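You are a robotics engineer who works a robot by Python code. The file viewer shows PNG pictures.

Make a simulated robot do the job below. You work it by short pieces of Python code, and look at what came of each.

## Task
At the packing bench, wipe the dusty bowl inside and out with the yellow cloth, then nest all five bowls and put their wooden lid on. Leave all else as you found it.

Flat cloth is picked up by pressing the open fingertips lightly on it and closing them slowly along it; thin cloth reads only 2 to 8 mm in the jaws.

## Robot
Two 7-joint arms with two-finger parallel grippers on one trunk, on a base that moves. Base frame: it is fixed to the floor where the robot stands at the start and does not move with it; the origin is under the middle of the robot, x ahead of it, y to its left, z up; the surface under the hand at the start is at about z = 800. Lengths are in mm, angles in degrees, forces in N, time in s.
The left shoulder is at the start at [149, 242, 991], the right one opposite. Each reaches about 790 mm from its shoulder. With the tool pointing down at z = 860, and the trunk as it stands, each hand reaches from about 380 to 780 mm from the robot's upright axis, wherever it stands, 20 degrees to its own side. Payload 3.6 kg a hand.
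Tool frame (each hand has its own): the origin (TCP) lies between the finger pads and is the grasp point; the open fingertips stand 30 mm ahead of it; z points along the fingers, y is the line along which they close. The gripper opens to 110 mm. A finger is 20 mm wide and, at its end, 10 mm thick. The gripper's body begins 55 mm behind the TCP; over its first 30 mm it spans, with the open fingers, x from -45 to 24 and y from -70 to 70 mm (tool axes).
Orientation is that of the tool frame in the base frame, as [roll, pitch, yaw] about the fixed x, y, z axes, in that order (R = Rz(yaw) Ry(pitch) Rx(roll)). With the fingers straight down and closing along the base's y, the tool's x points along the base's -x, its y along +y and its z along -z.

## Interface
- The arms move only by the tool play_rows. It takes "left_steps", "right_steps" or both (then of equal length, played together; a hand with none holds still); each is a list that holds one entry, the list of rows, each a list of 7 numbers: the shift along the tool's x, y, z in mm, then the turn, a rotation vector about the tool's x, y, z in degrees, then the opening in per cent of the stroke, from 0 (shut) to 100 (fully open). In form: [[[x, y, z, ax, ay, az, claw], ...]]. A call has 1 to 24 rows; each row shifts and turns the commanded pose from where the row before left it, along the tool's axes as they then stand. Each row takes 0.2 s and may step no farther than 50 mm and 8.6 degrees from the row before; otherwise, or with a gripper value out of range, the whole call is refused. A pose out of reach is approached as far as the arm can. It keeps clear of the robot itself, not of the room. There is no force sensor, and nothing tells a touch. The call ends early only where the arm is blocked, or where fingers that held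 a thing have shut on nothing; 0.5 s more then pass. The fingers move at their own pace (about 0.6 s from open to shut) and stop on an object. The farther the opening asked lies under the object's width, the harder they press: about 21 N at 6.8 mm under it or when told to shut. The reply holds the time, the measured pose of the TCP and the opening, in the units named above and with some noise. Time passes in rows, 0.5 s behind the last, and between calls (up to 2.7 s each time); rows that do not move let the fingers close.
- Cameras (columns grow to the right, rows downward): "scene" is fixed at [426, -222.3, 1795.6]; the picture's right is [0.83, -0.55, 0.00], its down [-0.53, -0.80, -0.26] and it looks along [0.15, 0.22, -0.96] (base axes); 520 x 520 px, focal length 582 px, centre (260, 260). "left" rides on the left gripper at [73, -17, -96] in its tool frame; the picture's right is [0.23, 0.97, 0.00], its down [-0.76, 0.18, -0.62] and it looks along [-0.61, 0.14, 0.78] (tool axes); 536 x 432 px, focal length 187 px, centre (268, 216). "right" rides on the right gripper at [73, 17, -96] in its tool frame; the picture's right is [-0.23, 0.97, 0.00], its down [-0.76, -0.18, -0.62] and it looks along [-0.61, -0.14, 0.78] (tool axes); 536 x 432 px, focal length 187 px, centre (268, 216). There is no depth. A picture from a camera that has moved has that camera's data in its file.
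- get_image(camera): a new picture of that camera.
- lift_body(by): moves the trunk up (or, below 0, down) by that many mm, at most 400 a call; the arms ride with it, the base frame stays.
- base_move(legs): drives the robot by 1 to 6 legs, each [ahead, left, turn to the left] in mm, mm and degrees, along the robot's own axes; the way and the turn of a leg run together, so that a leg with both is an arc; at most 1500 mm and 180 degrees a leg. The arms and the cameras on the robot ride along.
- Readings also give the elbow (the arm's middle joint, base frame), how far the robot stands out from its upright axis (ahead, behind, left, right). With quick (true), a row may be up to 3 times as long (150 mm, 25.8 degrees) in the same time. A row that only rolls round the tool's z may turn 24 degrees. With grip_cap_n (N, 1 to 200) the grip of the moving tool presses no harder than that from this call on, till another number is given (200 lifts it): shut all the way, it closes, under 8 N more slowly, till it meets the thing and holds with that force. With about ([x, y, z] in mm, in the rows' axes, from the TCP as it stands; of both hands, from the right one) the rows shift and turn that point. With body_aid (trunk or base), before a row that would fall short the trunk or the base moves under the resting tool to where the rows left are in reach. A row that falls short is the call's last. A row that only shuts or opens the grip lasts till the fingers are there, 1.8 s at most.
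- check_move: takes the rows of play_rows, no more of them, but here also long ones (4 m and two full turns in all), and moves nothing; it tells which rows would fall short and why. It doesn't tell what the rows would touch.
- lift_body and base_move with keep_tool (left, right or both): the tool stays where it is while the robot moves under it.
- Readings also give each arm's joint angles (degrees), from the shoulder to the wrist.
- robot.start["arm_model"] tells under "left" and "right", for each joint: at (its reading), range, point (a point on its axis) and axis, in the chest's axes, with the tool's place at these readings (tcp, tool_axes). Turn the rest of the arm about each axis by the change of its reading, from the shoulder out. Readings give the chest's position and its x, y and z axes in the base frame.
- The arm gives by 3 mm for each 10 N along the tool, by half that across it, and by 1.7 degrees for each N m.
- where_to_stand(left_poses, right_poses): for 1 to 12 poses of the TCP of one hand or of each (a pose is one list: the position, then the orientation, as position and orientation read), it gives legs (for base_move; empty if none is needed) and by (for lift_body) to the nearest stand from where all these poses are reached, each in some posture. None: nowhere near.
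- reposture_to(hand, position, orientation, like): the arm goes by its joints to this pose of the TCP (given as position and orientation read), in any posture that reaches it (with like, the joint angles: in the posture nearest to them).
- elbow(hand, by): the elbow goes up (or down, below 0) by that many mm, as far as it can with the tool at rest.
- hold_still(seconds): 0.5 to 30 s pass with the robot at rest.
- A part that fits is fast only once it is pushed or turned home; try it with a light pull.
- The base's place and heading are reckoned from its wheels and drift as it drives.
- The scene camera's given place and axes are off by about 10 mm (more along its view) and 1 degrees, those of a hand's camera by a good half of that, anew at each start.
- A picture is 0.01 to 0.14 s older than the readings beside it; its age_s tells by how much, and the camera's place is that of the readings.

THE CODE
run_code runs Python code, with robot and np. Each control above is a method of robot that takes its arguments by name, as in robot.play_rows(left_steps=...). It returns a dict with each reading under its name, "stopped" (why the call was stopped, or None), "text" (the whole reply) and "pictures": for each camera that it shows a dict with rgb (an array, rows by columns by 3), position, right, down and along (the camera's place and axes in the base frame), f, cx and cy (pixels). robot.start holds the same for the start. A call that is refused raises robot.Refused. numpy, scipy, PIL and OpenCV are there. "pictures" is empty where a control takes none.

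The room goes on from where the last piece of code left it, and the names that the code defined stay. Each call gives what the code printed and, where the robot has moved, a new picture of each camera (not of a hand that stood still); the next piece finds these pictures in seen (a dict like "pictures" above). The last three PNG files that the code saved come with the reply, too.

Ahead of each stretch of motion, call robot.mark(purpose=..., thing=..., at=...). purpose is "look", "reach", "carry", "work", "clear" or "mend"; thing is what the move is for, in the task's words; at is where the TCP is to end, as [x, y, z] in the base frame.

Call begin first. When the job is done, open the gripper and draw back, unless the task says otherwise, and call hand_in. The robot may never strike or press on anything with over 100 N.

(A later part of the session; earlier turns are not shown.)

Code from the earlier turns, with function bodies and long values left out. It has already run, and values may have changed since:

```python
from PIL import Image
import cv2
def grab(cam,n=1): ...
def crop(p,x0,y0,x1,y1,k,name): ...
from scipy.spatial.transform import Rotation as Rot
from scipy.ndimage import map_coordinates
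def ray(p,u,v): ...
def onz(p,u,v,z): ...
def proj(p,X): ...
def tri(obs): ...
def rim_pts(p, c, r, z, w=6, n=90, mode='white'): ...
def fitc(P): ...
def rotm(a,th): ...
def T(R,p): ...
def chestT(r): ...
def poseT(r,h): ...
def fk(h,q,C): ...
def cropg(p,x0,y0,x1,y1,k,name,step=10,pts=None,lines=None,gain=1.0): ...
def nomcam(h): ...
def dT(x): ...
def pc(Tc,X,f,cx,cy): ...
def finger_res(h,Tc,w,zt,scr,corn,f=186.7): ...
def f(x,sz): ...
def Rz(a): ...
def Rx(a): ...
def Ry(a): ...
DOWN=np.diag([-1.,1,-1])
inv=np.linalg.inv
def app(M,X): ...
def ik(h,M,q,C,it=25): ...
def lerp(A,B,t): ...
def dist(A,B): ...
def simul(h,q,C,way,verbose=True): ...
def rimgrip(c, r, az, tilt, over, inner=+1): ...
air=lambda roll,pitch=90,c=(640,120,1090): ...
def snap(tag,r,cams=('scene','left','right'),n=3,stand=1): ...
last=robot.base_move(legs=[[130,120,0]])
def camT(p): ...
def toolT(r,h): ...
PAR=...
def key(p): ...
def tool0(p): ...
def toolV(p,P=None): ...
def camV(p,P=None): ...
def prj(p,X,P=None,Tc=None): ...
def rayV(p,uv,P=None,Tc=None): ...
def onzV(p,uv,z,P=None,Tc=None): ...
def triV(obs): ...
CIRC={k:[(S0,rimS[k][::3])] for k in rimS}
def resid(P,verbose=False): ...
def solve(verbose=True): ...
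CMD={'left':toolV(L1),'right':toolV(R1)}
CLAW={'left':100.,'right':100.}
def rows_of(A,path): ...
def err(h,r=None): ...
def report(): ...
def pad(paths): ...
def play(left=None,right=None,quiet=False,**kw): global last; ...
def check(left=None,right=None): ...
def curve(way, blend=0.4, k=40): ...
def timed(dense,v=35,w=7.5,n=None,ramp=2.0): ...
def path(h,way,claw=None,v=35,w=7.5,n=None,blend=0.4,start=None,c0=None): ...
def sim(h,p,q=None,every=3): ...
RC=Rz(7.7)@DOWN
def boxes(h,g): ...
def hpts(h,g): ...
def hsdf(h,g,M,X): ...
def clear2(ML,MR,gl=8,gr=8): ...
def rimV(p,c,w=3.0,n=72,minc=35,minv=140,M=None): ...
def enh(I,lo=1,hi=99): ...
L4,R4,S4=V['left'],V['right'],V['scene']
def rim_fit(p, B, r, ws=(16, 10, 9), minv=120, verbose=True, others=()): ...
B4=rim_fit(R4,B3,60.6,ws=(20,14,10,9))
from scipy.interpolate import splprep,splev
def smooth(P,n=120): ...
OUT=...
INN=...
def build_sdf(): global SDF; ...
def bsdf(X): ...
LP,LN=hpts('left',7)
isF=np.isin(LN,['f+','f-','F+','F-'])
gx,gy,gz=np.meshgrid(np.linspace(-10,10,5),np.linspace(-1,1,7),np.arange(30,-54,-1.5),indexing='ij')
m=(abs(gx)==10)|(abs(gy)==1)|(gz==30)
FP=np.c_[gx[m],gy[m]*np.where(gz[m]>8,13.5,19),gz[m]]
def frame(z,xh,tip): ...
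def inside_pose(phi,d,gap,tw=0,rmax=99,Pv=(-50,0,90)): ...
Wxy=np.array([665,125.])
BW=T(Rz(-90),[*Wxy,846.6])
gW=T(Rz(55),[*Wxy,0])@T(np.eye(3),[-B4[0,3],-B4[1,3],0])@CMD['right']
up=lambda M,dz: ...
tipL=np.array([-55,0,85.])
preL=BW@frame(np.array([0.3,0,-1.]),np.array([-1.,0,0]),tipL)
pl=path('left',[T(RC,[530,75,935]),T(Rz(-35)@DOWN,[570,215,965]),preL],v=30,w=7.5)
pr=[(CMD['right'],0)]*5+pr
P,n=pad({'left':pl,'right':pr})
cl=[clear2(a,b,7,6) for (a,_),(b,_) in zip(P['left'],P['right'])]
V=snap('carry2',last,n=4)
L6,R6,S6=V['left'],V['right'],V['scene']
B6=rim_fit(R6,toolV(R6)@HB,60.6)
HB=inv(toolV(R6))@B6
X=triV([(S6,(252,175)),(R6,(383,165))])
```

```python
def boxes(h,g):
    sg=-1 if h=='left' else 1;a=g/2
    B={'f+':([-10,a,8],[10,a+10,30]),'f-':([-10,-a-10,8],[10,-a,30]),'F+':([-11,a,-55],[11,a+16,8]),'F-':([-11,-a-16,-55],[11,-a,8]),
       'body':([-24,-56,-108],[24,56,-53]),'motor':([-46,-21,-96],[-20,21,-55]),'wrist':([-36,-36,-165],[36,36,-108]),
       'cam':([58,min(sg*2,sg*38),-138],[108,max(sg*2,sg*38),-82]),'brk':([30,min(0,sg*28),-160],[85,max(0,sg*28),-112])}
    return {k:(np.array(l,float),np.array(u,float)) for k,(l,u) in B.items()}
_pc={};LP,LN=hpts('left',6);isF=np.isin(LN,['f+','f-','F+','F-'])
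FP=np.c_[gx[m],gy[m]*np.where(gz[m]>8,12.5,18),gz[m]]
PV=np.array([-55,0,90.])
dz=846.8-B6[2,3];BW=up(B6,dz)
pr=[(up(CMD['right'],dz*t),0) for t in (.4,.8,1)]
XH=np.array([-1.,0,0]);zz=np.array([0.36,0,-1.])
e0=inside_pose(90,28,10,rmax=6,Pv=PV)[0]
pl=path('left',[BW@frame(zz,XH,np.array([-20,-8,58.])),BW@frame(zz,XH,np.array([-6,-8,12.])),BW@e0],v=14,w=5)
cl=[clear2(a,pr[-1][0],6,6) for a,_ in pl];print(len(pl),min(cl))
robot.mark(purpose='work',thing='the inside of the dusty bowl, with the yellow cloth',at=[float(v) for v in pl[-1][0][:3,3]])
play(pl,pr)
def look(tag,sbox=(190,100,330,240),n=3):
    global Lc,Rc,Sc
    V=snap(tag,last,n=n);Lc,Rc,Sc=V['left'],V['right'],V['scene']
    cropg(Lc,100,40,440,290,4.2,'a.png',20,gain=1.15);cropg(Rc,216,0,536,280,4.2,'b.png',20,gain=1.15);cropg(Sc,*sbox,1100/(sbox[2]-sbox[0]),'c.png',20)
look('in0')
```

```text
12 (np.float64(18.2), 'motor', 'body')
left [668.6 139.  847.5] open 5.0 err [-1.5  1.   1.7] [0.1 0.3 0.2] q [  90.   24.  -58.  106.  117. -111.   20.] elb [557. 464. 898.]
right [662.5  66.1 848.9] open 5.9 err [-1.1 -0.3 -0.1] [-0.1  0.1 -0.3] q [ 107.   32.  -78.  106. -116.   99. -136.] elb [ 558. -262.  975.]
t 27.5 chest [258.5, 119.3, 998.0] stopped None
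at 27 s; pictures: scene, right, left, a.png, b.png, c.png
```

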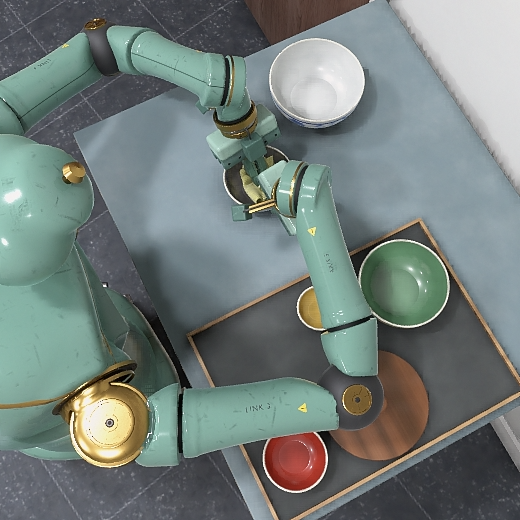

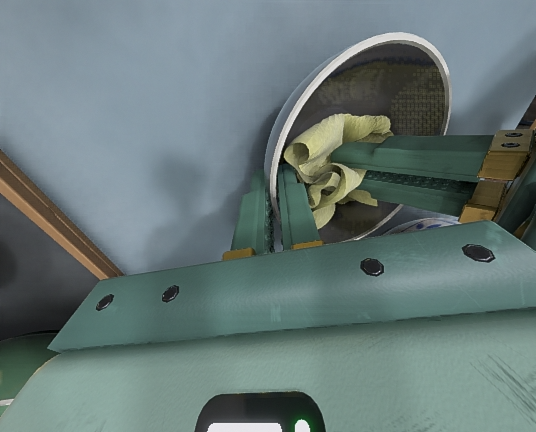

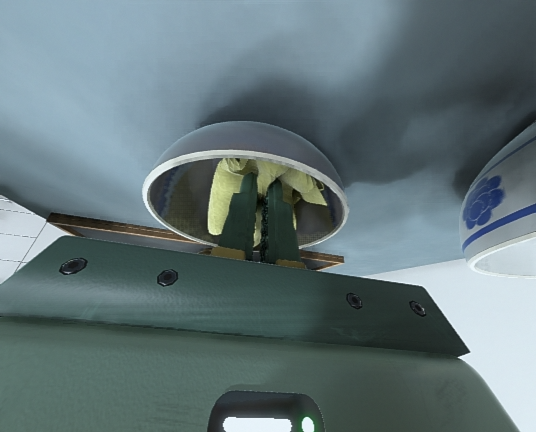

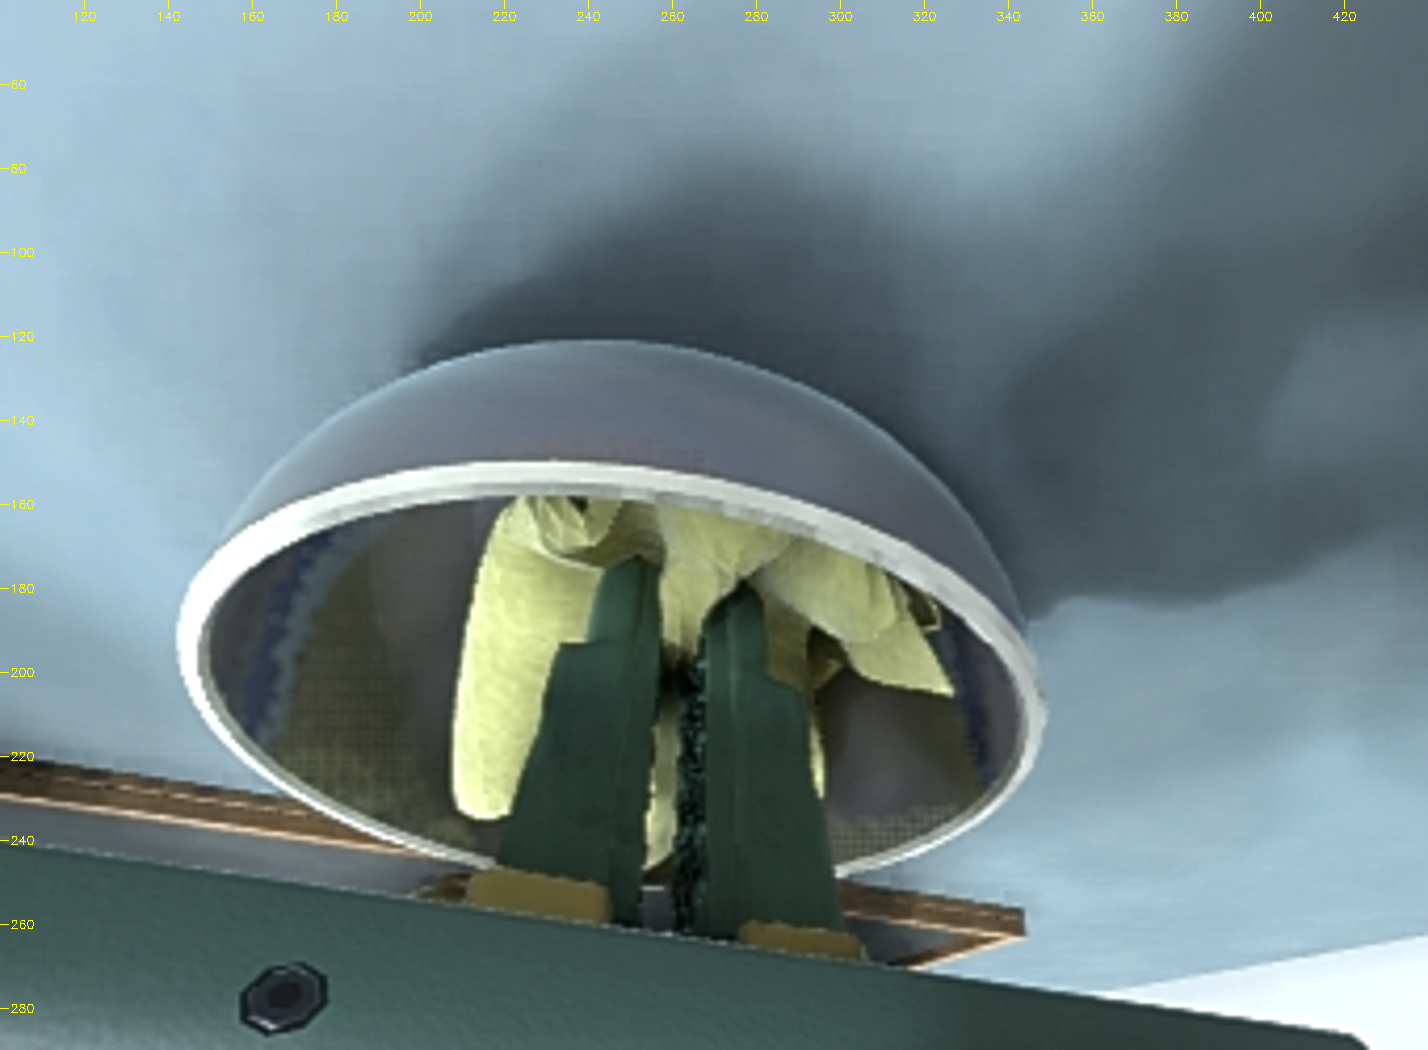

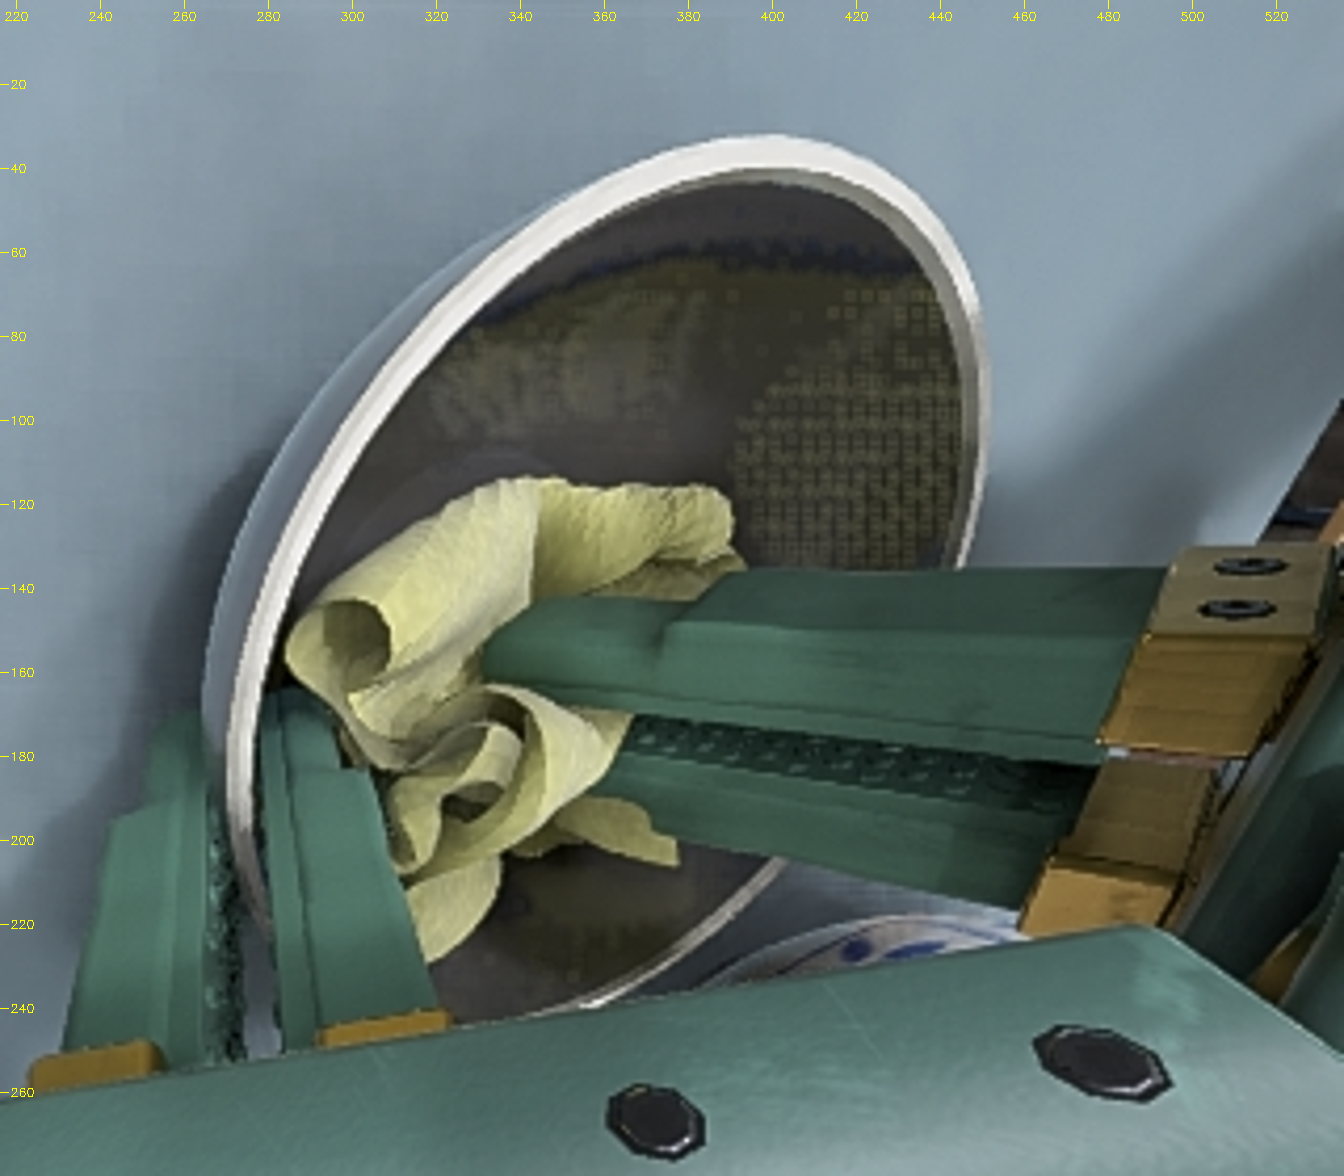

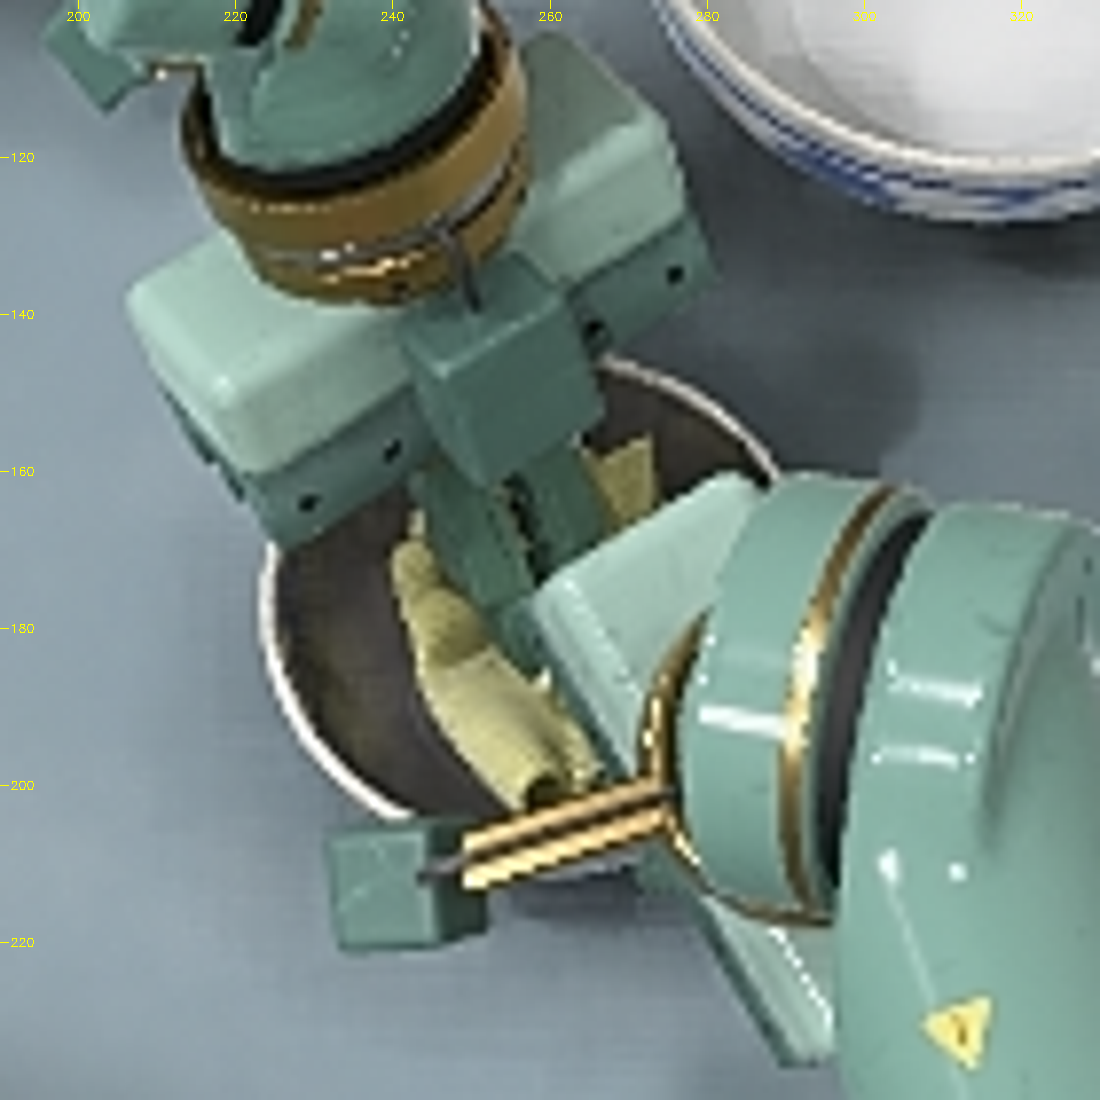

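```python
CMD['left'][:3,3]+=[-1.5,0.4,0];CMD['right'][:3,3]+=[-0.8,0,-0.2]
B7=rim_fit(Rc,toolV(Rc)@HB,60.6,ws=(12,9));HB=inv(toolV(Rc))@B7
B7l=rim_fit(Lc,B7,60.6,ws=(14,10));L7,R7=Lc,Rc
uvs=[(165,152),(180,137.5),(200,126.5),(220,122),(243,120.5),(270,124),(295,134),(315,148.5),(330,165)]
ds=np.arange(0,49,4.);best=np.full(len(ds),1e9)
for uv in uvs:
    o_,d_=rayV(Lc,uv);o_=app(inv(B7l),o_);d_=B7l[:3,:3].T@d_
    best=np.minimum(best,[np.linalg.norm((o_+d_*(-d-o_[2])/d_[2])[:2]) for d in ds])
print(ds,best,sep='\n')
BW=T(Rz(-90),(B7[:3,3]+B7l[:3,3])/2);print(BW[:3,3])
def limit(h,poses,start=None):
    out=[];A=CMD[h] if start is None else start
    for B in poses:
        d,a=dist(A,B);n=int(max(d/45,a/8.3))+1
        out+=[(lerp(A,B,(i+1)/n),CLAW[h]) for i in range(n)];A=B
    return out
seq=[inside_pose(90+30*i,44,9,rmax=6+2.2*i,Pv=PV) for i in range(1,16)]
print([(round(r),round(d)) for _,r,d in seq])
pl=limit('left',[BW@M for M,_,_ in seq])
print(len(pl),min(clear2(a,CMD['right'],6,6) for a,_ in pl))
play(pl);look('in1')
```

```text
rim [41] med 0.09 centre [665.1 125.9 847.3] axis [-0.003, 0.022, 1.0]
rim [72] med 0.27 centre [664.2 123.6 848.7] axis [0.002, 0.036, 0.999]
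[ 0.  4.  8. 12. 16. 20. 24. 28. 32. 36. 40. 44. 48.]
[65.9 63.9 62.1 60.7 59.2 57.8 56.1 54.2 51.9 49.3 46.5 43.7 41. ]
[664.6 124.8 848. ]
[(8, 30), (10, 31), (13, 32), (15, 31), (17, 30), (19, 29), (21, 28), (24, 28), (22, 29), (26, 28), (26, 28), (22, 29), (19, 30), (17, 31), (17, 32)]
15 (np.float64(6.0), 'f+', 'f+')
left [666.2 151.3 846.2] open 5.0 err [0.9 0.2 1.7] [-0.2  0.2  0.1] q [  96.   23.  -65.  103.  124. -116.   25.] elb [564. 463. 926.]
right [664.5  67.  847.6] open 5.9 err [ 1.   0.6 -0.9] [-0.   0.2 -0.2] q [ 106.   31.  -78.  106. -116.   99. -136.] elb [ 559. -263.  976.]
t 30.8 chest [258.5, 119.2, 998.2] stopped None
at 31 s; pictures: scene, left, a.png, b.png, c.png
```

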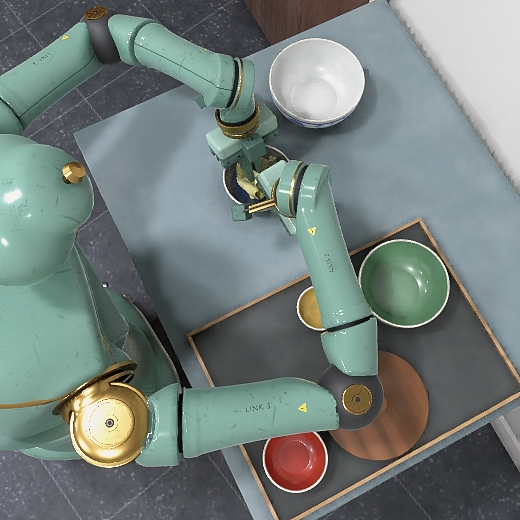

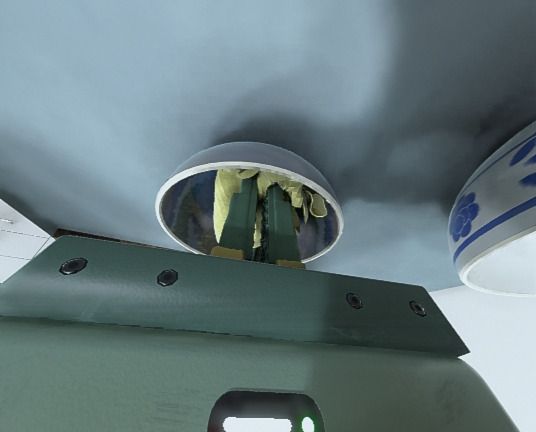

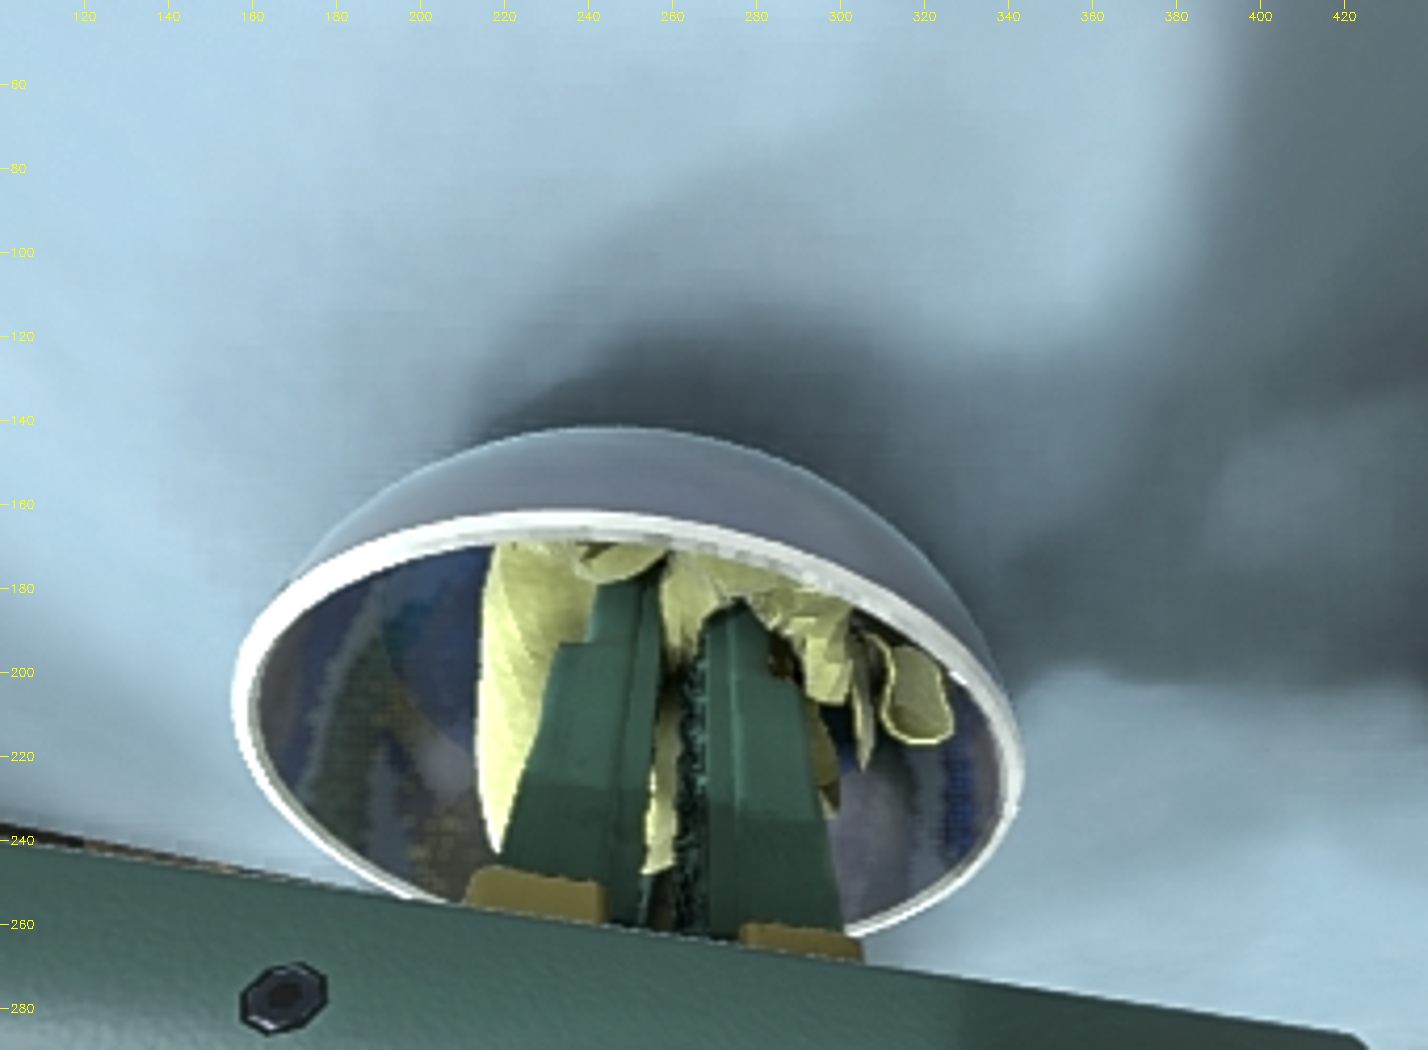

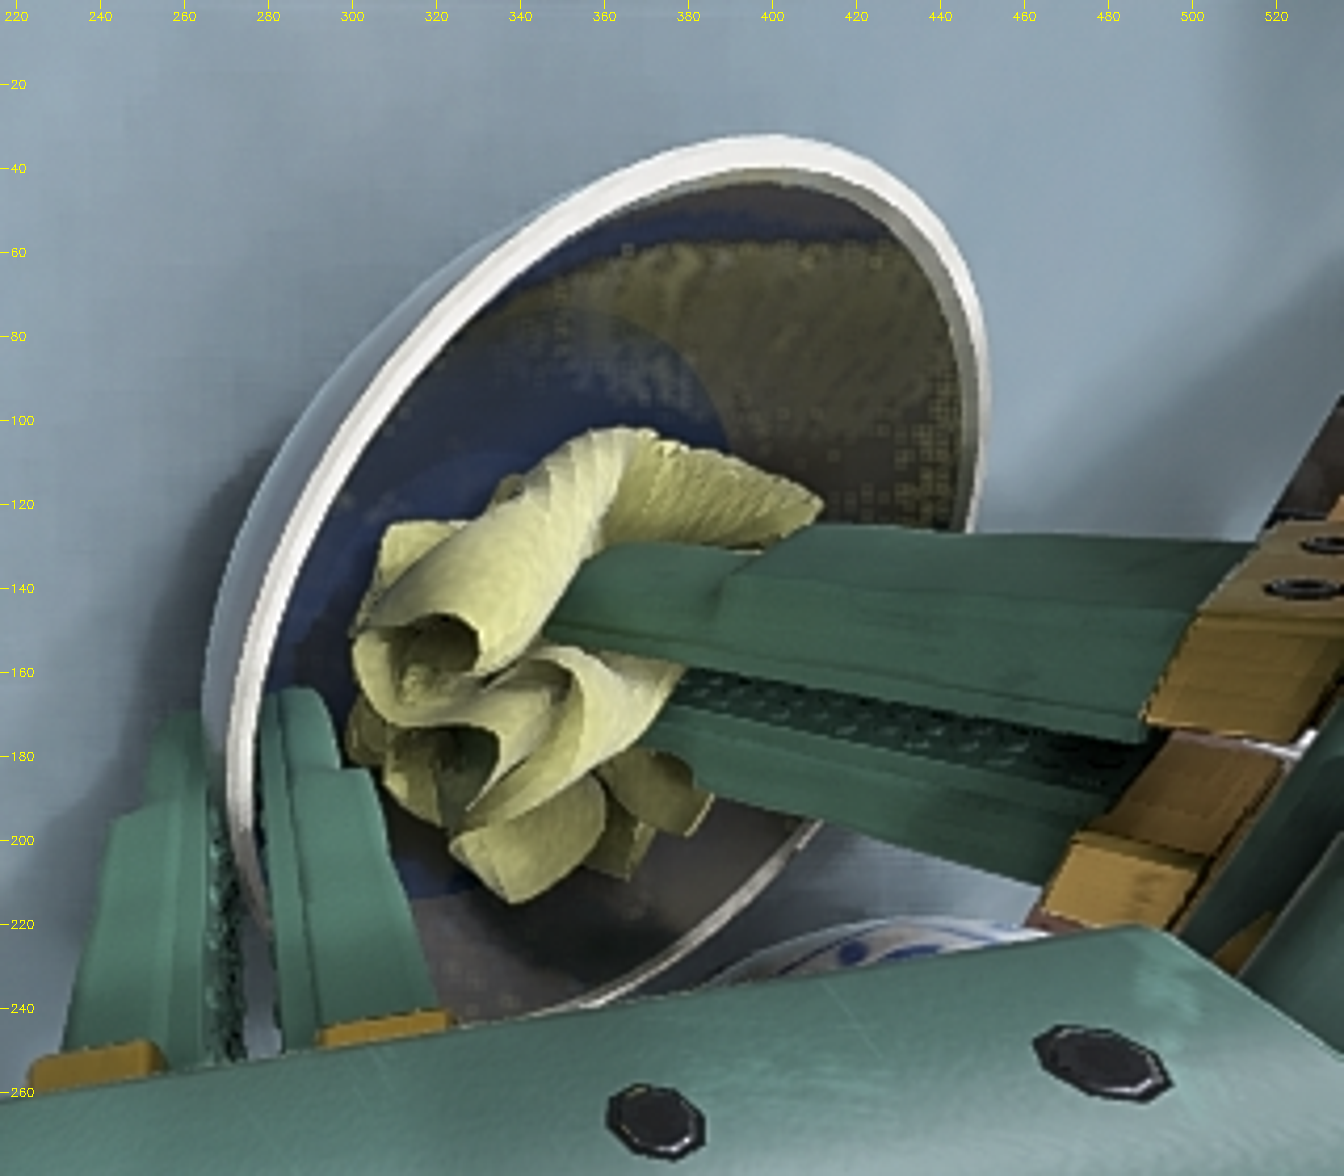

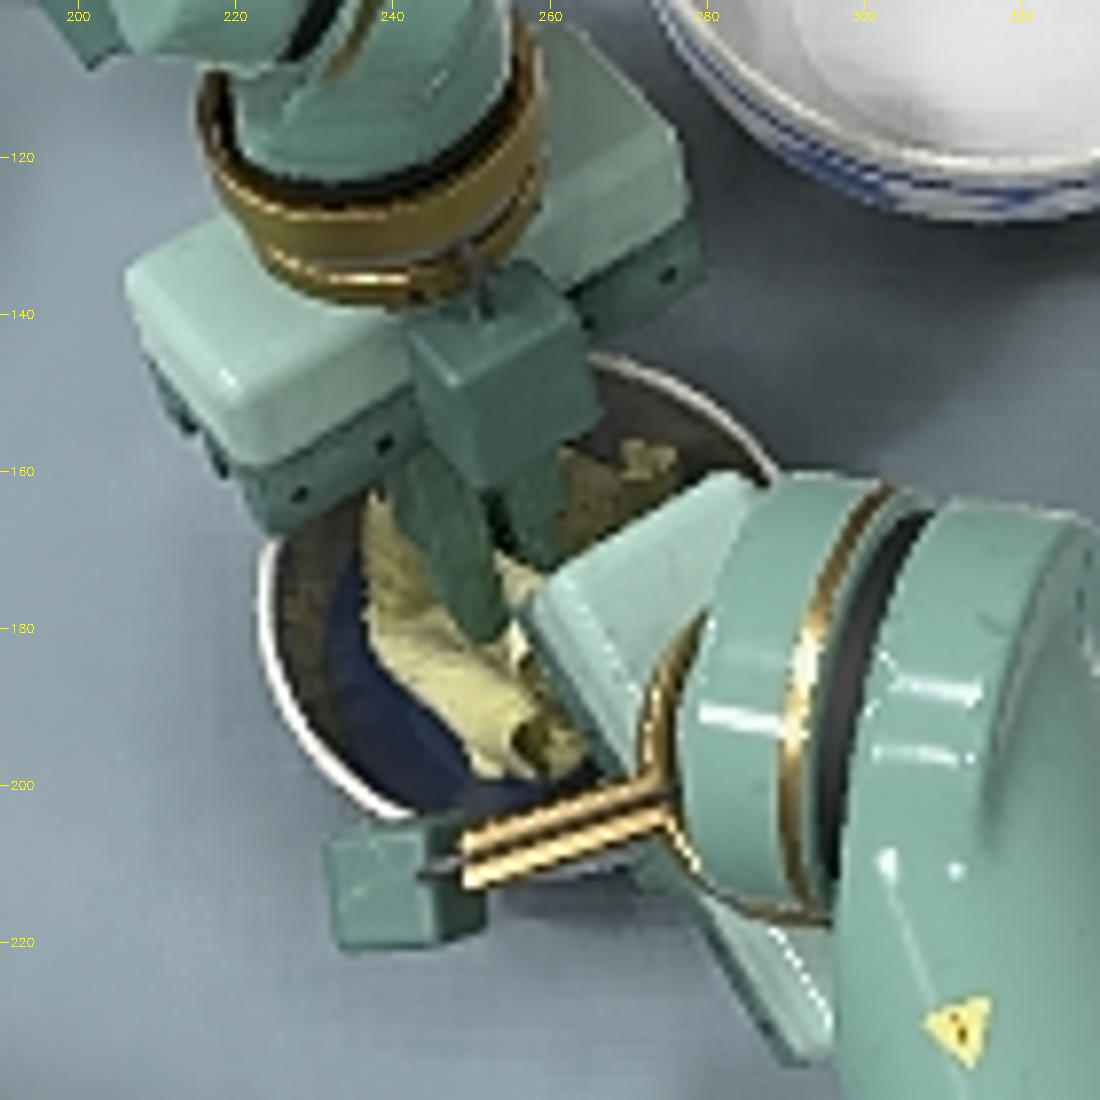

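```python
def inside_pose(phi,d,gap,tw=0,rmax=99,Pv=None,keep=11):
    Pv=PV if Pv is None else Pv
    e=np.array([np.cos(np.radians(phi)),np.sin(np.radians(phi)),0]);xh=Rz(tw)@[-1,0,0]
    def mk(r,d):
        tip=r*e+[0,0,-d];return frame(tip-Pv,xh,tip)
    def flo(r):
        dd=d
        for _ in range(2): dd=min(d,dd+(app(mk(r,dd),FP)[:,2].min()-(INN[-1,1]+gap+0.15)))
        return dd
    HP,HN=hpts('right',6);HF=app(inv(HB),HP[np.isin(HN,['f+','F+'])])
    lo,hi=0,min(rmax,58)
    for _ in range(10):
        r=(lo+hi)/2;M=mk(r,flo(r))
        if bsdf(app(M,FP)).min()>=gap-0.1 and hsdf('left',6,M,HF)[0]>keep: lo=r
        else: hi=r
    return mk(lo,flo(lo)),lo,flo(lo)
ph=180+20*np.arange(1,23);dd=np.interp(ph,[180,260,620],[31,17,13])
seq=[inside_pose(a,d,7,Pv=PV+[-3,0,(31-d)*1.0]) for a,d in zip(ph,dd)]
print([(round(r),round(d)) for _,r,d in seq])
pl=limit('left',[BW@M for M,_,_ in seq])
cl=[clear2(a,CMD['right'],6,6) for a,_ in pl];print(len(pl),[float(c[0]) for c in cl],min(cl))
print('white',min(np.linalg.norm(app(a,LP)[:,:2]-PAR['c_white'][:2],axis=1).min() for a,_ in pl)-86)
if min(cl)[0]>6: play(pl);look('in2')
```

```text
[(26, 28), (28, 24), (30, 20), (33, 17), (35, 17), (37, 17), (29, 16), (24, 16), (23, 16), (24, 16), (29, 15), (38, 15), (36, 15), (34, 15), (33, 15), (33, 14), (35, 14), (37, 14), (35, 14), (34, 13), (34, 13), (35, 13)]
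22 [25.6, 24.5, 22.3, 18.9, 14.4, 9.6, 9.2, 9.4, 9.6, 9.5, 9.3, 9.9, 14.5, 19.1, 23.0, 26.2, 28.7, 30.3, 28.8, 26.5, 23.3, 19.4] (np.float64(9.2), 'f+', 'f+')
white 33.13425060506748
left [639.  142.2 861.3] open 4.9 err [ 0.6 -0.1 -0.2] [-0.1 -0.1  0.2] q [  97.   23.  -64.   99.  139. -115.   26.] elb [569. 462. 929.]
right [662.9  66.7 848.5] open 5.9 err [-0.1  0.3  0. ] [ 0.   0.1 -0.1] q [ 107.   32.  -77.  106. -116.   99. -136.] elb [ 560. -260.  975.]
t 35.8 chest [258.6, 119.3, 998.0] stopped None
at 36 s; pictures: scene, left, a.png, b.png, c.png
```

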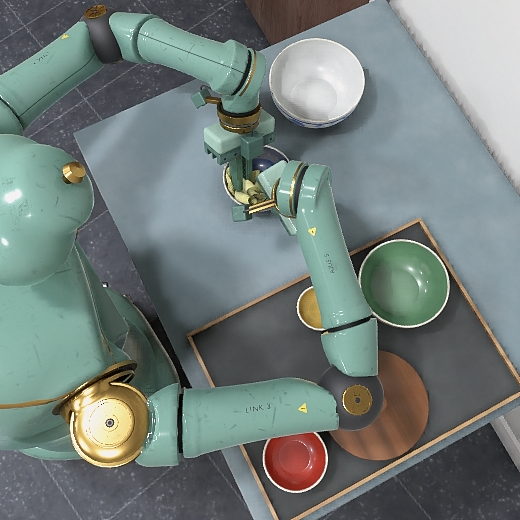

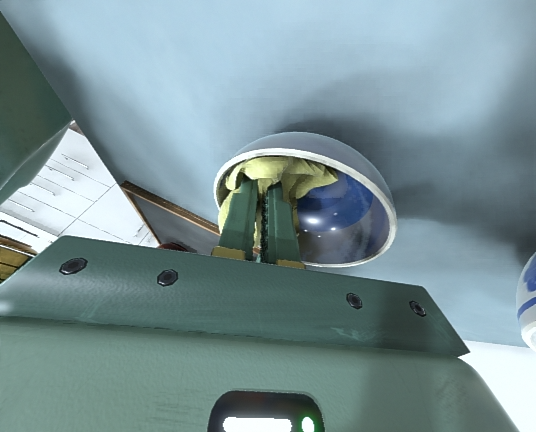

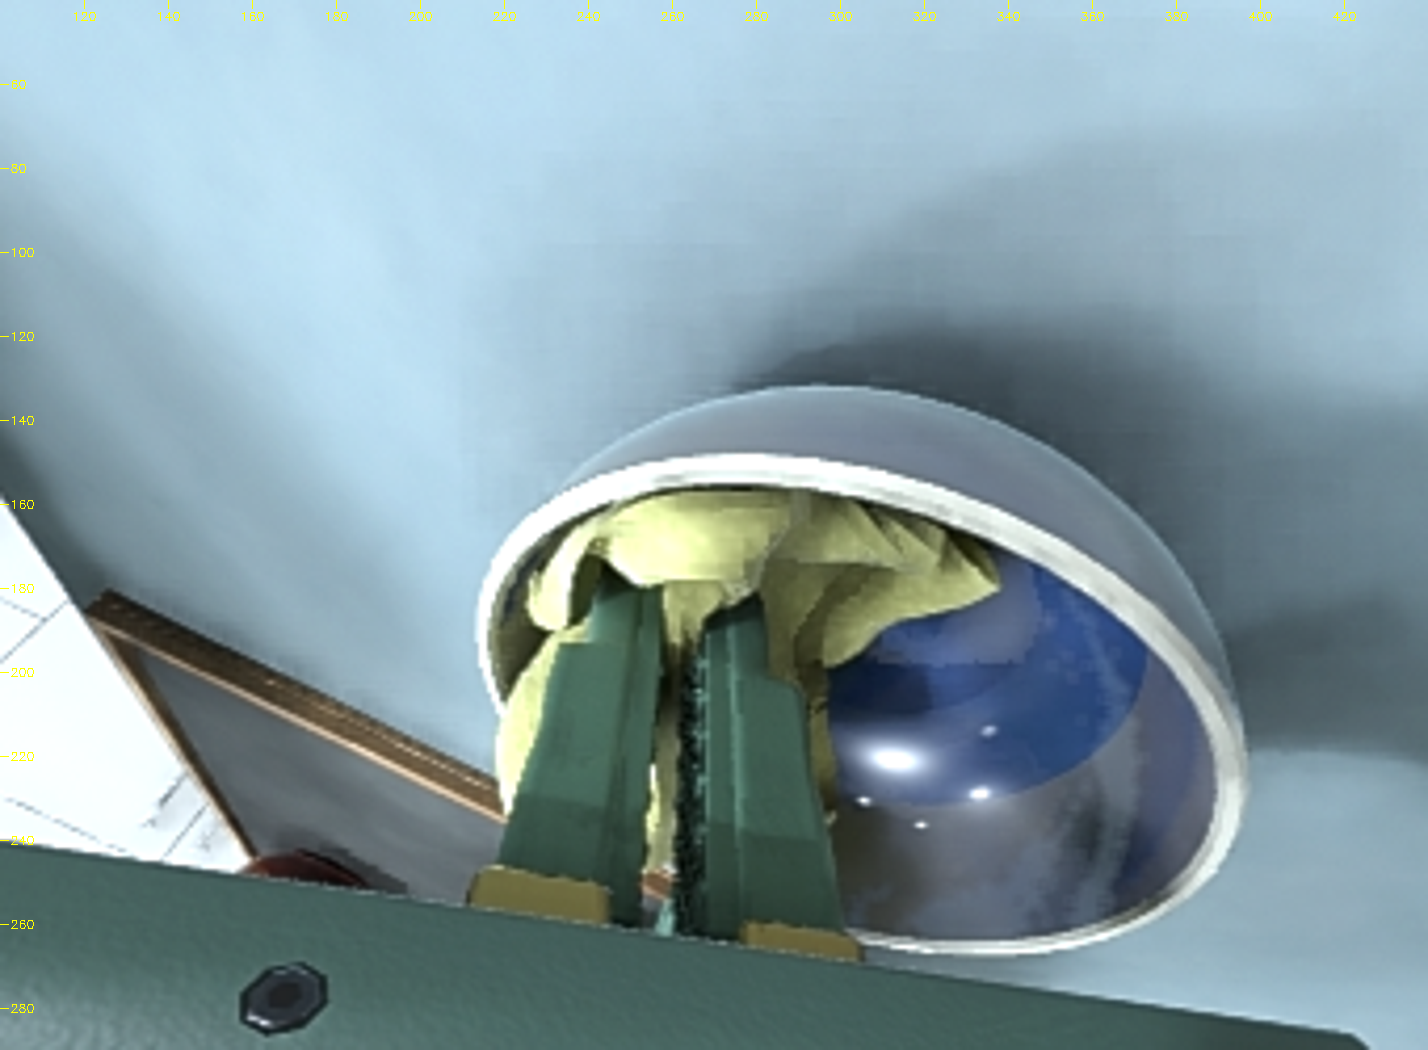

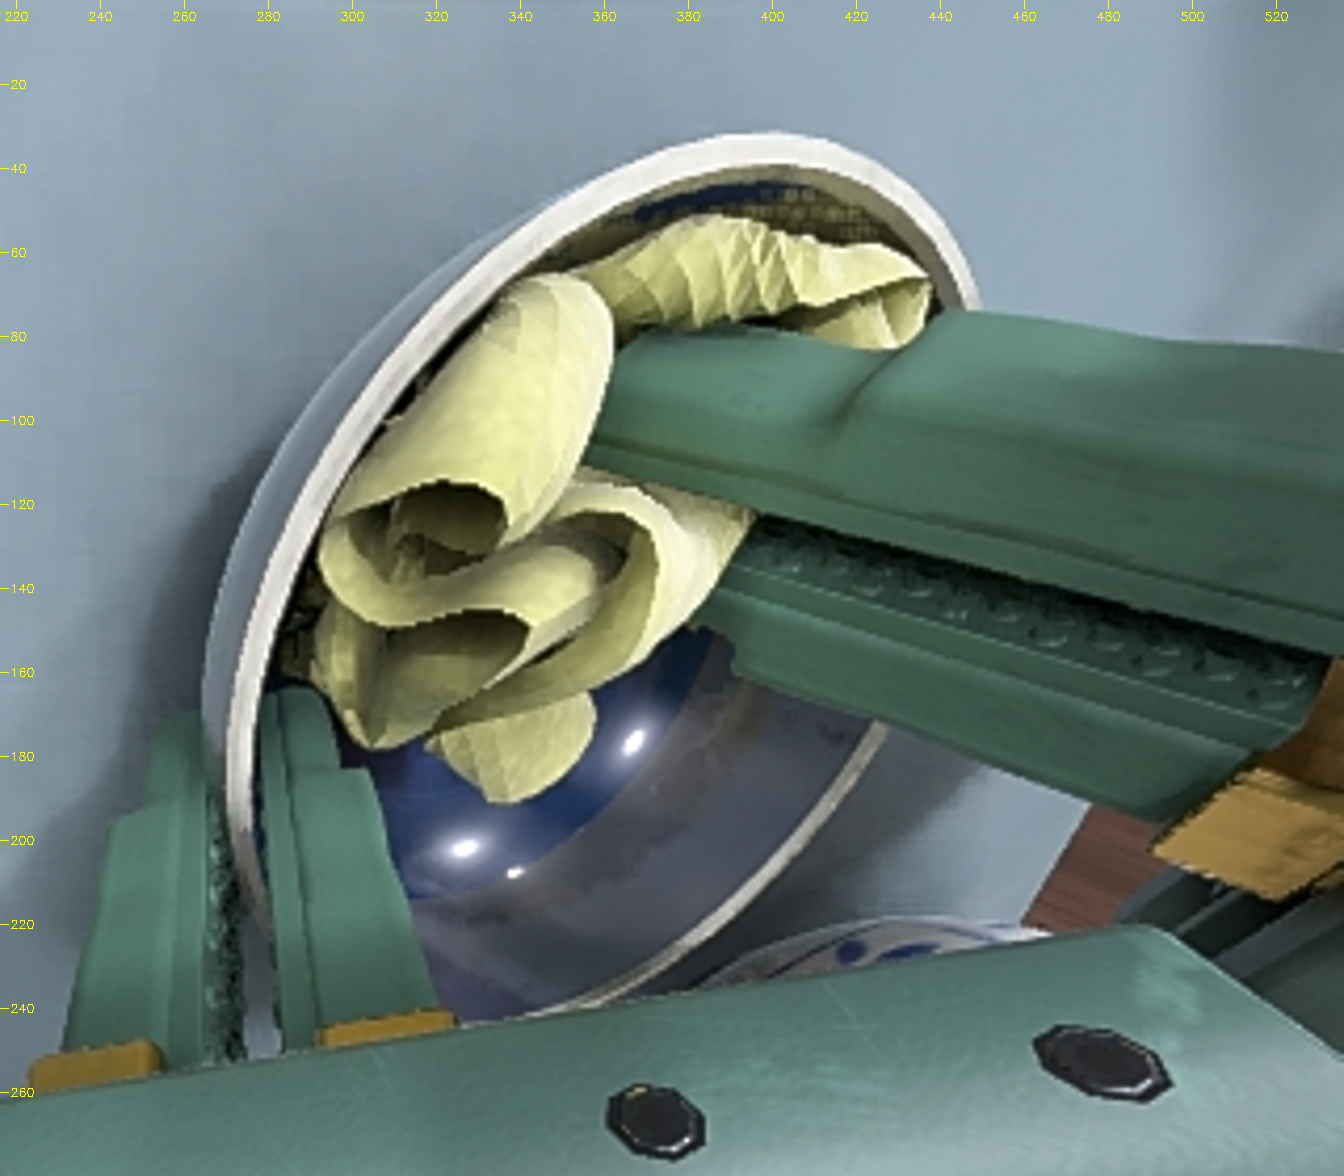

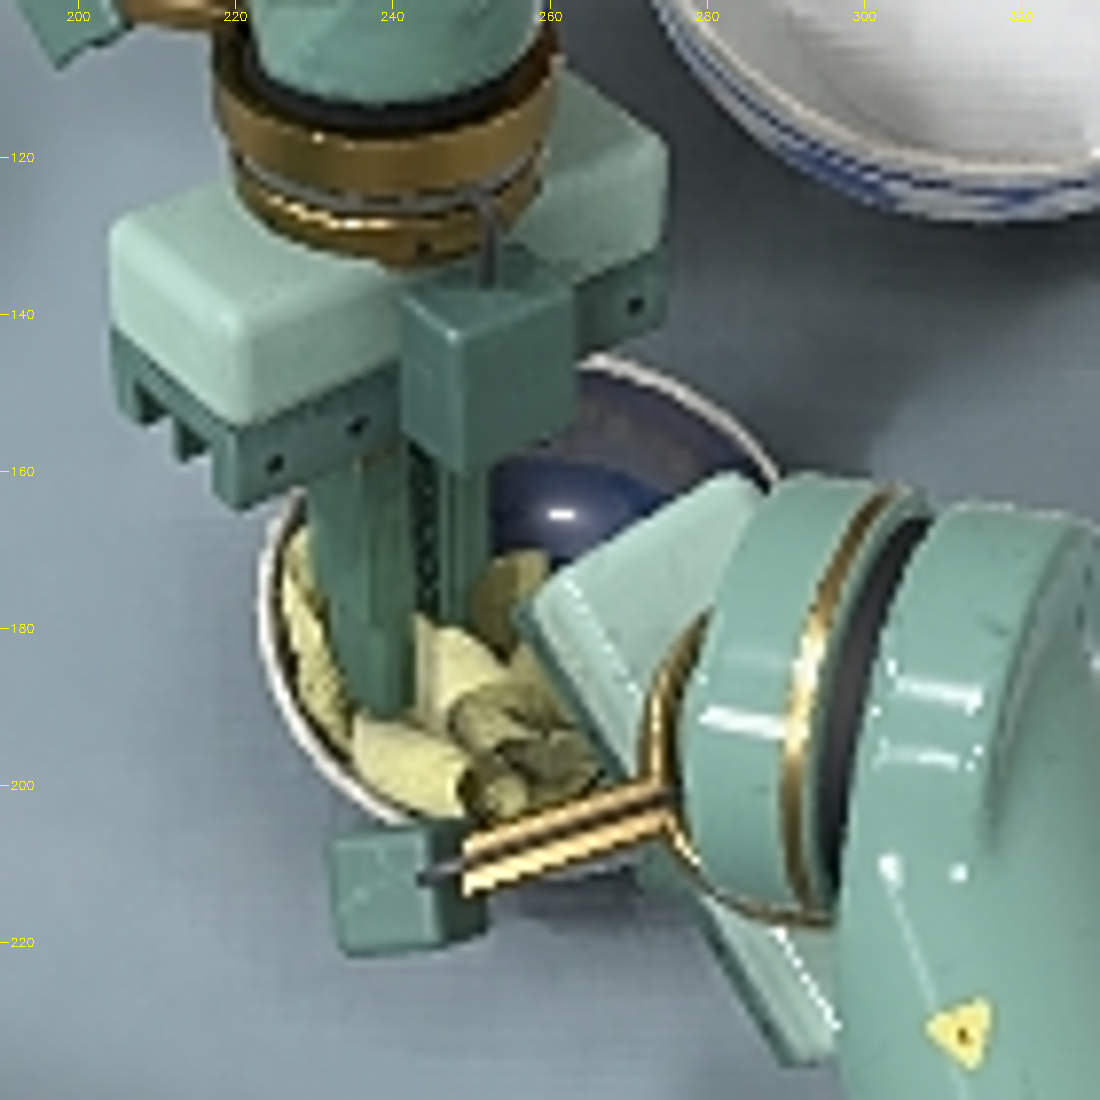

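```python
def unwrap(p,B,side='in',gain=1.5,k=4):
    pr_=np.vstack([INN,np.c_[np.linspace(INN[-1,0],0,20)[1:],np.full(19,INN[-1,1])]]) if side=='in' else np.vstack([OUT,np.c_[np.linspace(OUT[-1,0],0,20)[1:],np.full(19,OUT[-1,1])]])
    sl=np.r_[0,np.cumsum(np.linalg.norm(np.diff(pr_,axis=0),axis=1))];ss=np.arange(0,sl[-1],0.4)
    r=np.interp(ss,sl,pr_[:,0]);z=np.interp(ss,sl,pr_[:,1]);a=np.radians(np.arange(0,360,1/k))
    X=np.stack([r[:,None]*np.cos(a),r[:,None]*np.sin(a),z[:,None]+0*a],-1)
    c=app(inv(B),camV(p)[:3,3]);D=c-X
    if side=='in':
        t=(1-X[...,2])/D[...,2];vis=(np.linalg.norm((X+D*t[...,None])[...,:2],axis=-1)<58.7)&(c[2]>0)
    else:
        nr=-np.gradient(z);nz=np.gradient(r);N=np.stack([nr[:,None]*np.cos(a),nr[:,None]*np.sin(a),nz[:,None]+0*a],-1);vis=(N*D).sum(-1)>0
    uv=prj(p,app(B,X)).astype(np.float32)-0.5
    I=cv2.remap(p['rgb'],uv[...,0],uv[...,1],cv2.INTER_CUBIC);I=np.clip(I*gain*vis[...,None],0,255).astype(np.uint8)
    for x in range(0,360,30): cv2.putText(I,'|%d'%x,(x*k,I.shape[0]-4),0,0.4,(255,255,0),1)
    for d in (10,20,30,40): cv2.putText(I,'-%d'%d,(0,int(np.argmin(abs(z+d)))+4),0,0.35,(255,255,0),1)
    cv2.putText(I,p['tag']+' '+p['cam'],(40,I.shape[0]-20),0,0.45,(255,255,255),1)
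    return I
def bowlnow(upd=True,ws=(12,9)):
    global HB
    B=rim_fit(Rc,toolV(Rc)@HB,60.6,ws=ws);H=inv(toolV(Rc))@B
    # keep the bowl's x toward the grip
    g=app(inv(H),[0,0,8]);H=H@T(Rz(np.degrees(np.arctan2(g[1],g[0]))+1.85),[0,0,0])
    print('in hand: shift',H[:3,3]-HB[:3,3],'turn',Rot.from_matrix(H[:3,:3]@HB[:3,:3].T).as_rotvec(degrees=True),'TCP in bowl',inv(H)[:3,3],'tool z',np.round(inv(H)[:3,2],3).tolist())
    if upd: HB=H
    return toolV(Rc)@H
B=bowlnow();Bl=rim_fit(Lc,B,60.6,ws=(12,9))
Image.fromarray(np.vstack([unwrap(R4,B4),unwrap(Rc,B),unwrap(Lc,Bl,gain=1.2),unwrap(Sc,B)])).save('a.png')
```

```text
rim [46] med 0.11 centre [664.7 126.8 846.9] axis [0.003, 0.013, 1.0]
in hand: shift [0.3 0.1 1.2] turn [-0.3  0.4 -0.1] TCP in bowl [60.5 -1.9  0.5] tool z [-0.339, 0.003, -0.941]
rim [67] med 0.21 centre [663.2 124.1 849.5] axis [-0.001, 0.029, 1.0]
at 36 s; pictures: a.png
```

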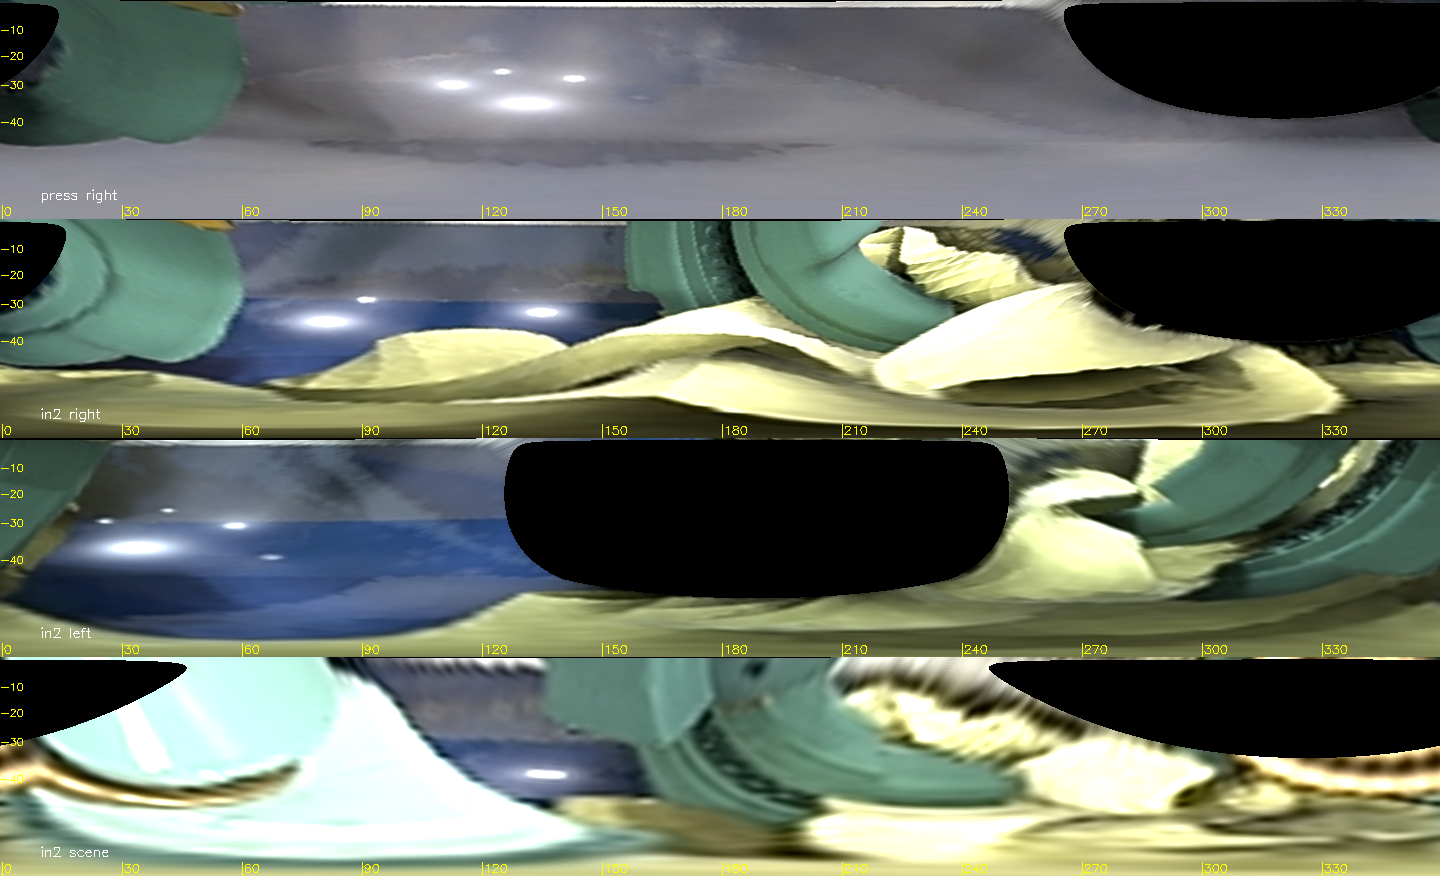

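```python
BW=T(Rz(-90),(B[:3,3]+Bl[:3,3])/2)
def world_clear(h,M,g=6,skip=()):
    P,N=hpts(h,g);X=app(M,P);out=[]
    X=np.vstack([X,app(M,[0,0,-190])+[0,0,-62]]);N=np.r_[N,['ball']]
    for k in ('white','green','yellow','red'):
        if k in skip: continue
        c=PAR['c_'+k];dr=np.hypot(X[:,0]-c[0],X[:,1]-c[1])-c[3]-2;dz=X[:,2]-c[2]-2
        d=np.hypot(np.maximum(dr,0),np.maximum(dz,0));out.append((round(float(d.min()),1),k,str(N[d.argmin()])))
    nf=~np.isin(N,['f+','f-','F+','F-']);out.append((round(float(X[nf,2].min()-800),1),'bench',str(N[nf][X[nf,2].argmin()])))
    return min(out)
def band(phi,d,gap,tw): return inside_pose(phi,d,gap,tw=tw,Pv=PV+[-3,0,(31-d)*1.0])
spec=[(272,12,6.5,7),(283,11,6,15),(293,10,5.5,24),(302,9,5,33),(309,9,5,42),(313,9,5,50)]+[(a,9,4.5,float(np.interp(a,[47,313],[-55,50]))) for a in np.linspace(300,47,18)]
seq=[band(*a) for a in spec];print([round(r) for _,r,d in seq])
pl=limit('left',[BW@M for M,_,_ in seq])
cl=[clear2(a,CMD['right'],6,6) for a,_ in pl];wc=min(world_clear('left',a) for a,_ in pl)
print(len(pl),[float(c[0]) for c in cl],min(cl),wc,min(bsdf(app(M,LP[~isF])).min() for M,_,_ in seq));sim('left',pl)
if min(cl)[0]>6 and wc[0]>12:
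    play(pl);look('in3');B=bowlnow();Bl=rim_fit(Lc,B,60.6,ws=(12,9))
    Image.fromarray(np.vstack([unwrap(Rc,B),unwrap(Lc,Bl,gain=1.2),unwrap(Sc,B)])).save('c.png')
```

```text
[36, 38, 39, 40, 40, 22, 40, 39, 39, 38, 38, 39, 39, 40, 41, 41, 40, 39, 39, 39, 39, 39, 40, 41]
28 [19.3, 17.2, 15.3, 13.6, 12.1, 10.9, 9.9, 8.3, 7.6, 8.7, 8.9, 13.8, 16.9, 20.3, 23.6, 26.7, 29.6, 32.0, 32.5, 31.1, 28.9, 26.4, 23.5, 20.5, 17.4, 14.4, 8.0, 2.2] (np.float64(2.2), 'body', 'body') (24.9, 'white', 'cam') 20.57027559118584
left n 28 worst 0.0 min [  91.   24.  -77.   97.  101. -117.  -46.  556.  463.  905.] max [111.  27. -61. 109. 143. -92.  66. 573. 478. 995.]
at 36 s; pictures: none, as the robot has not moved
```

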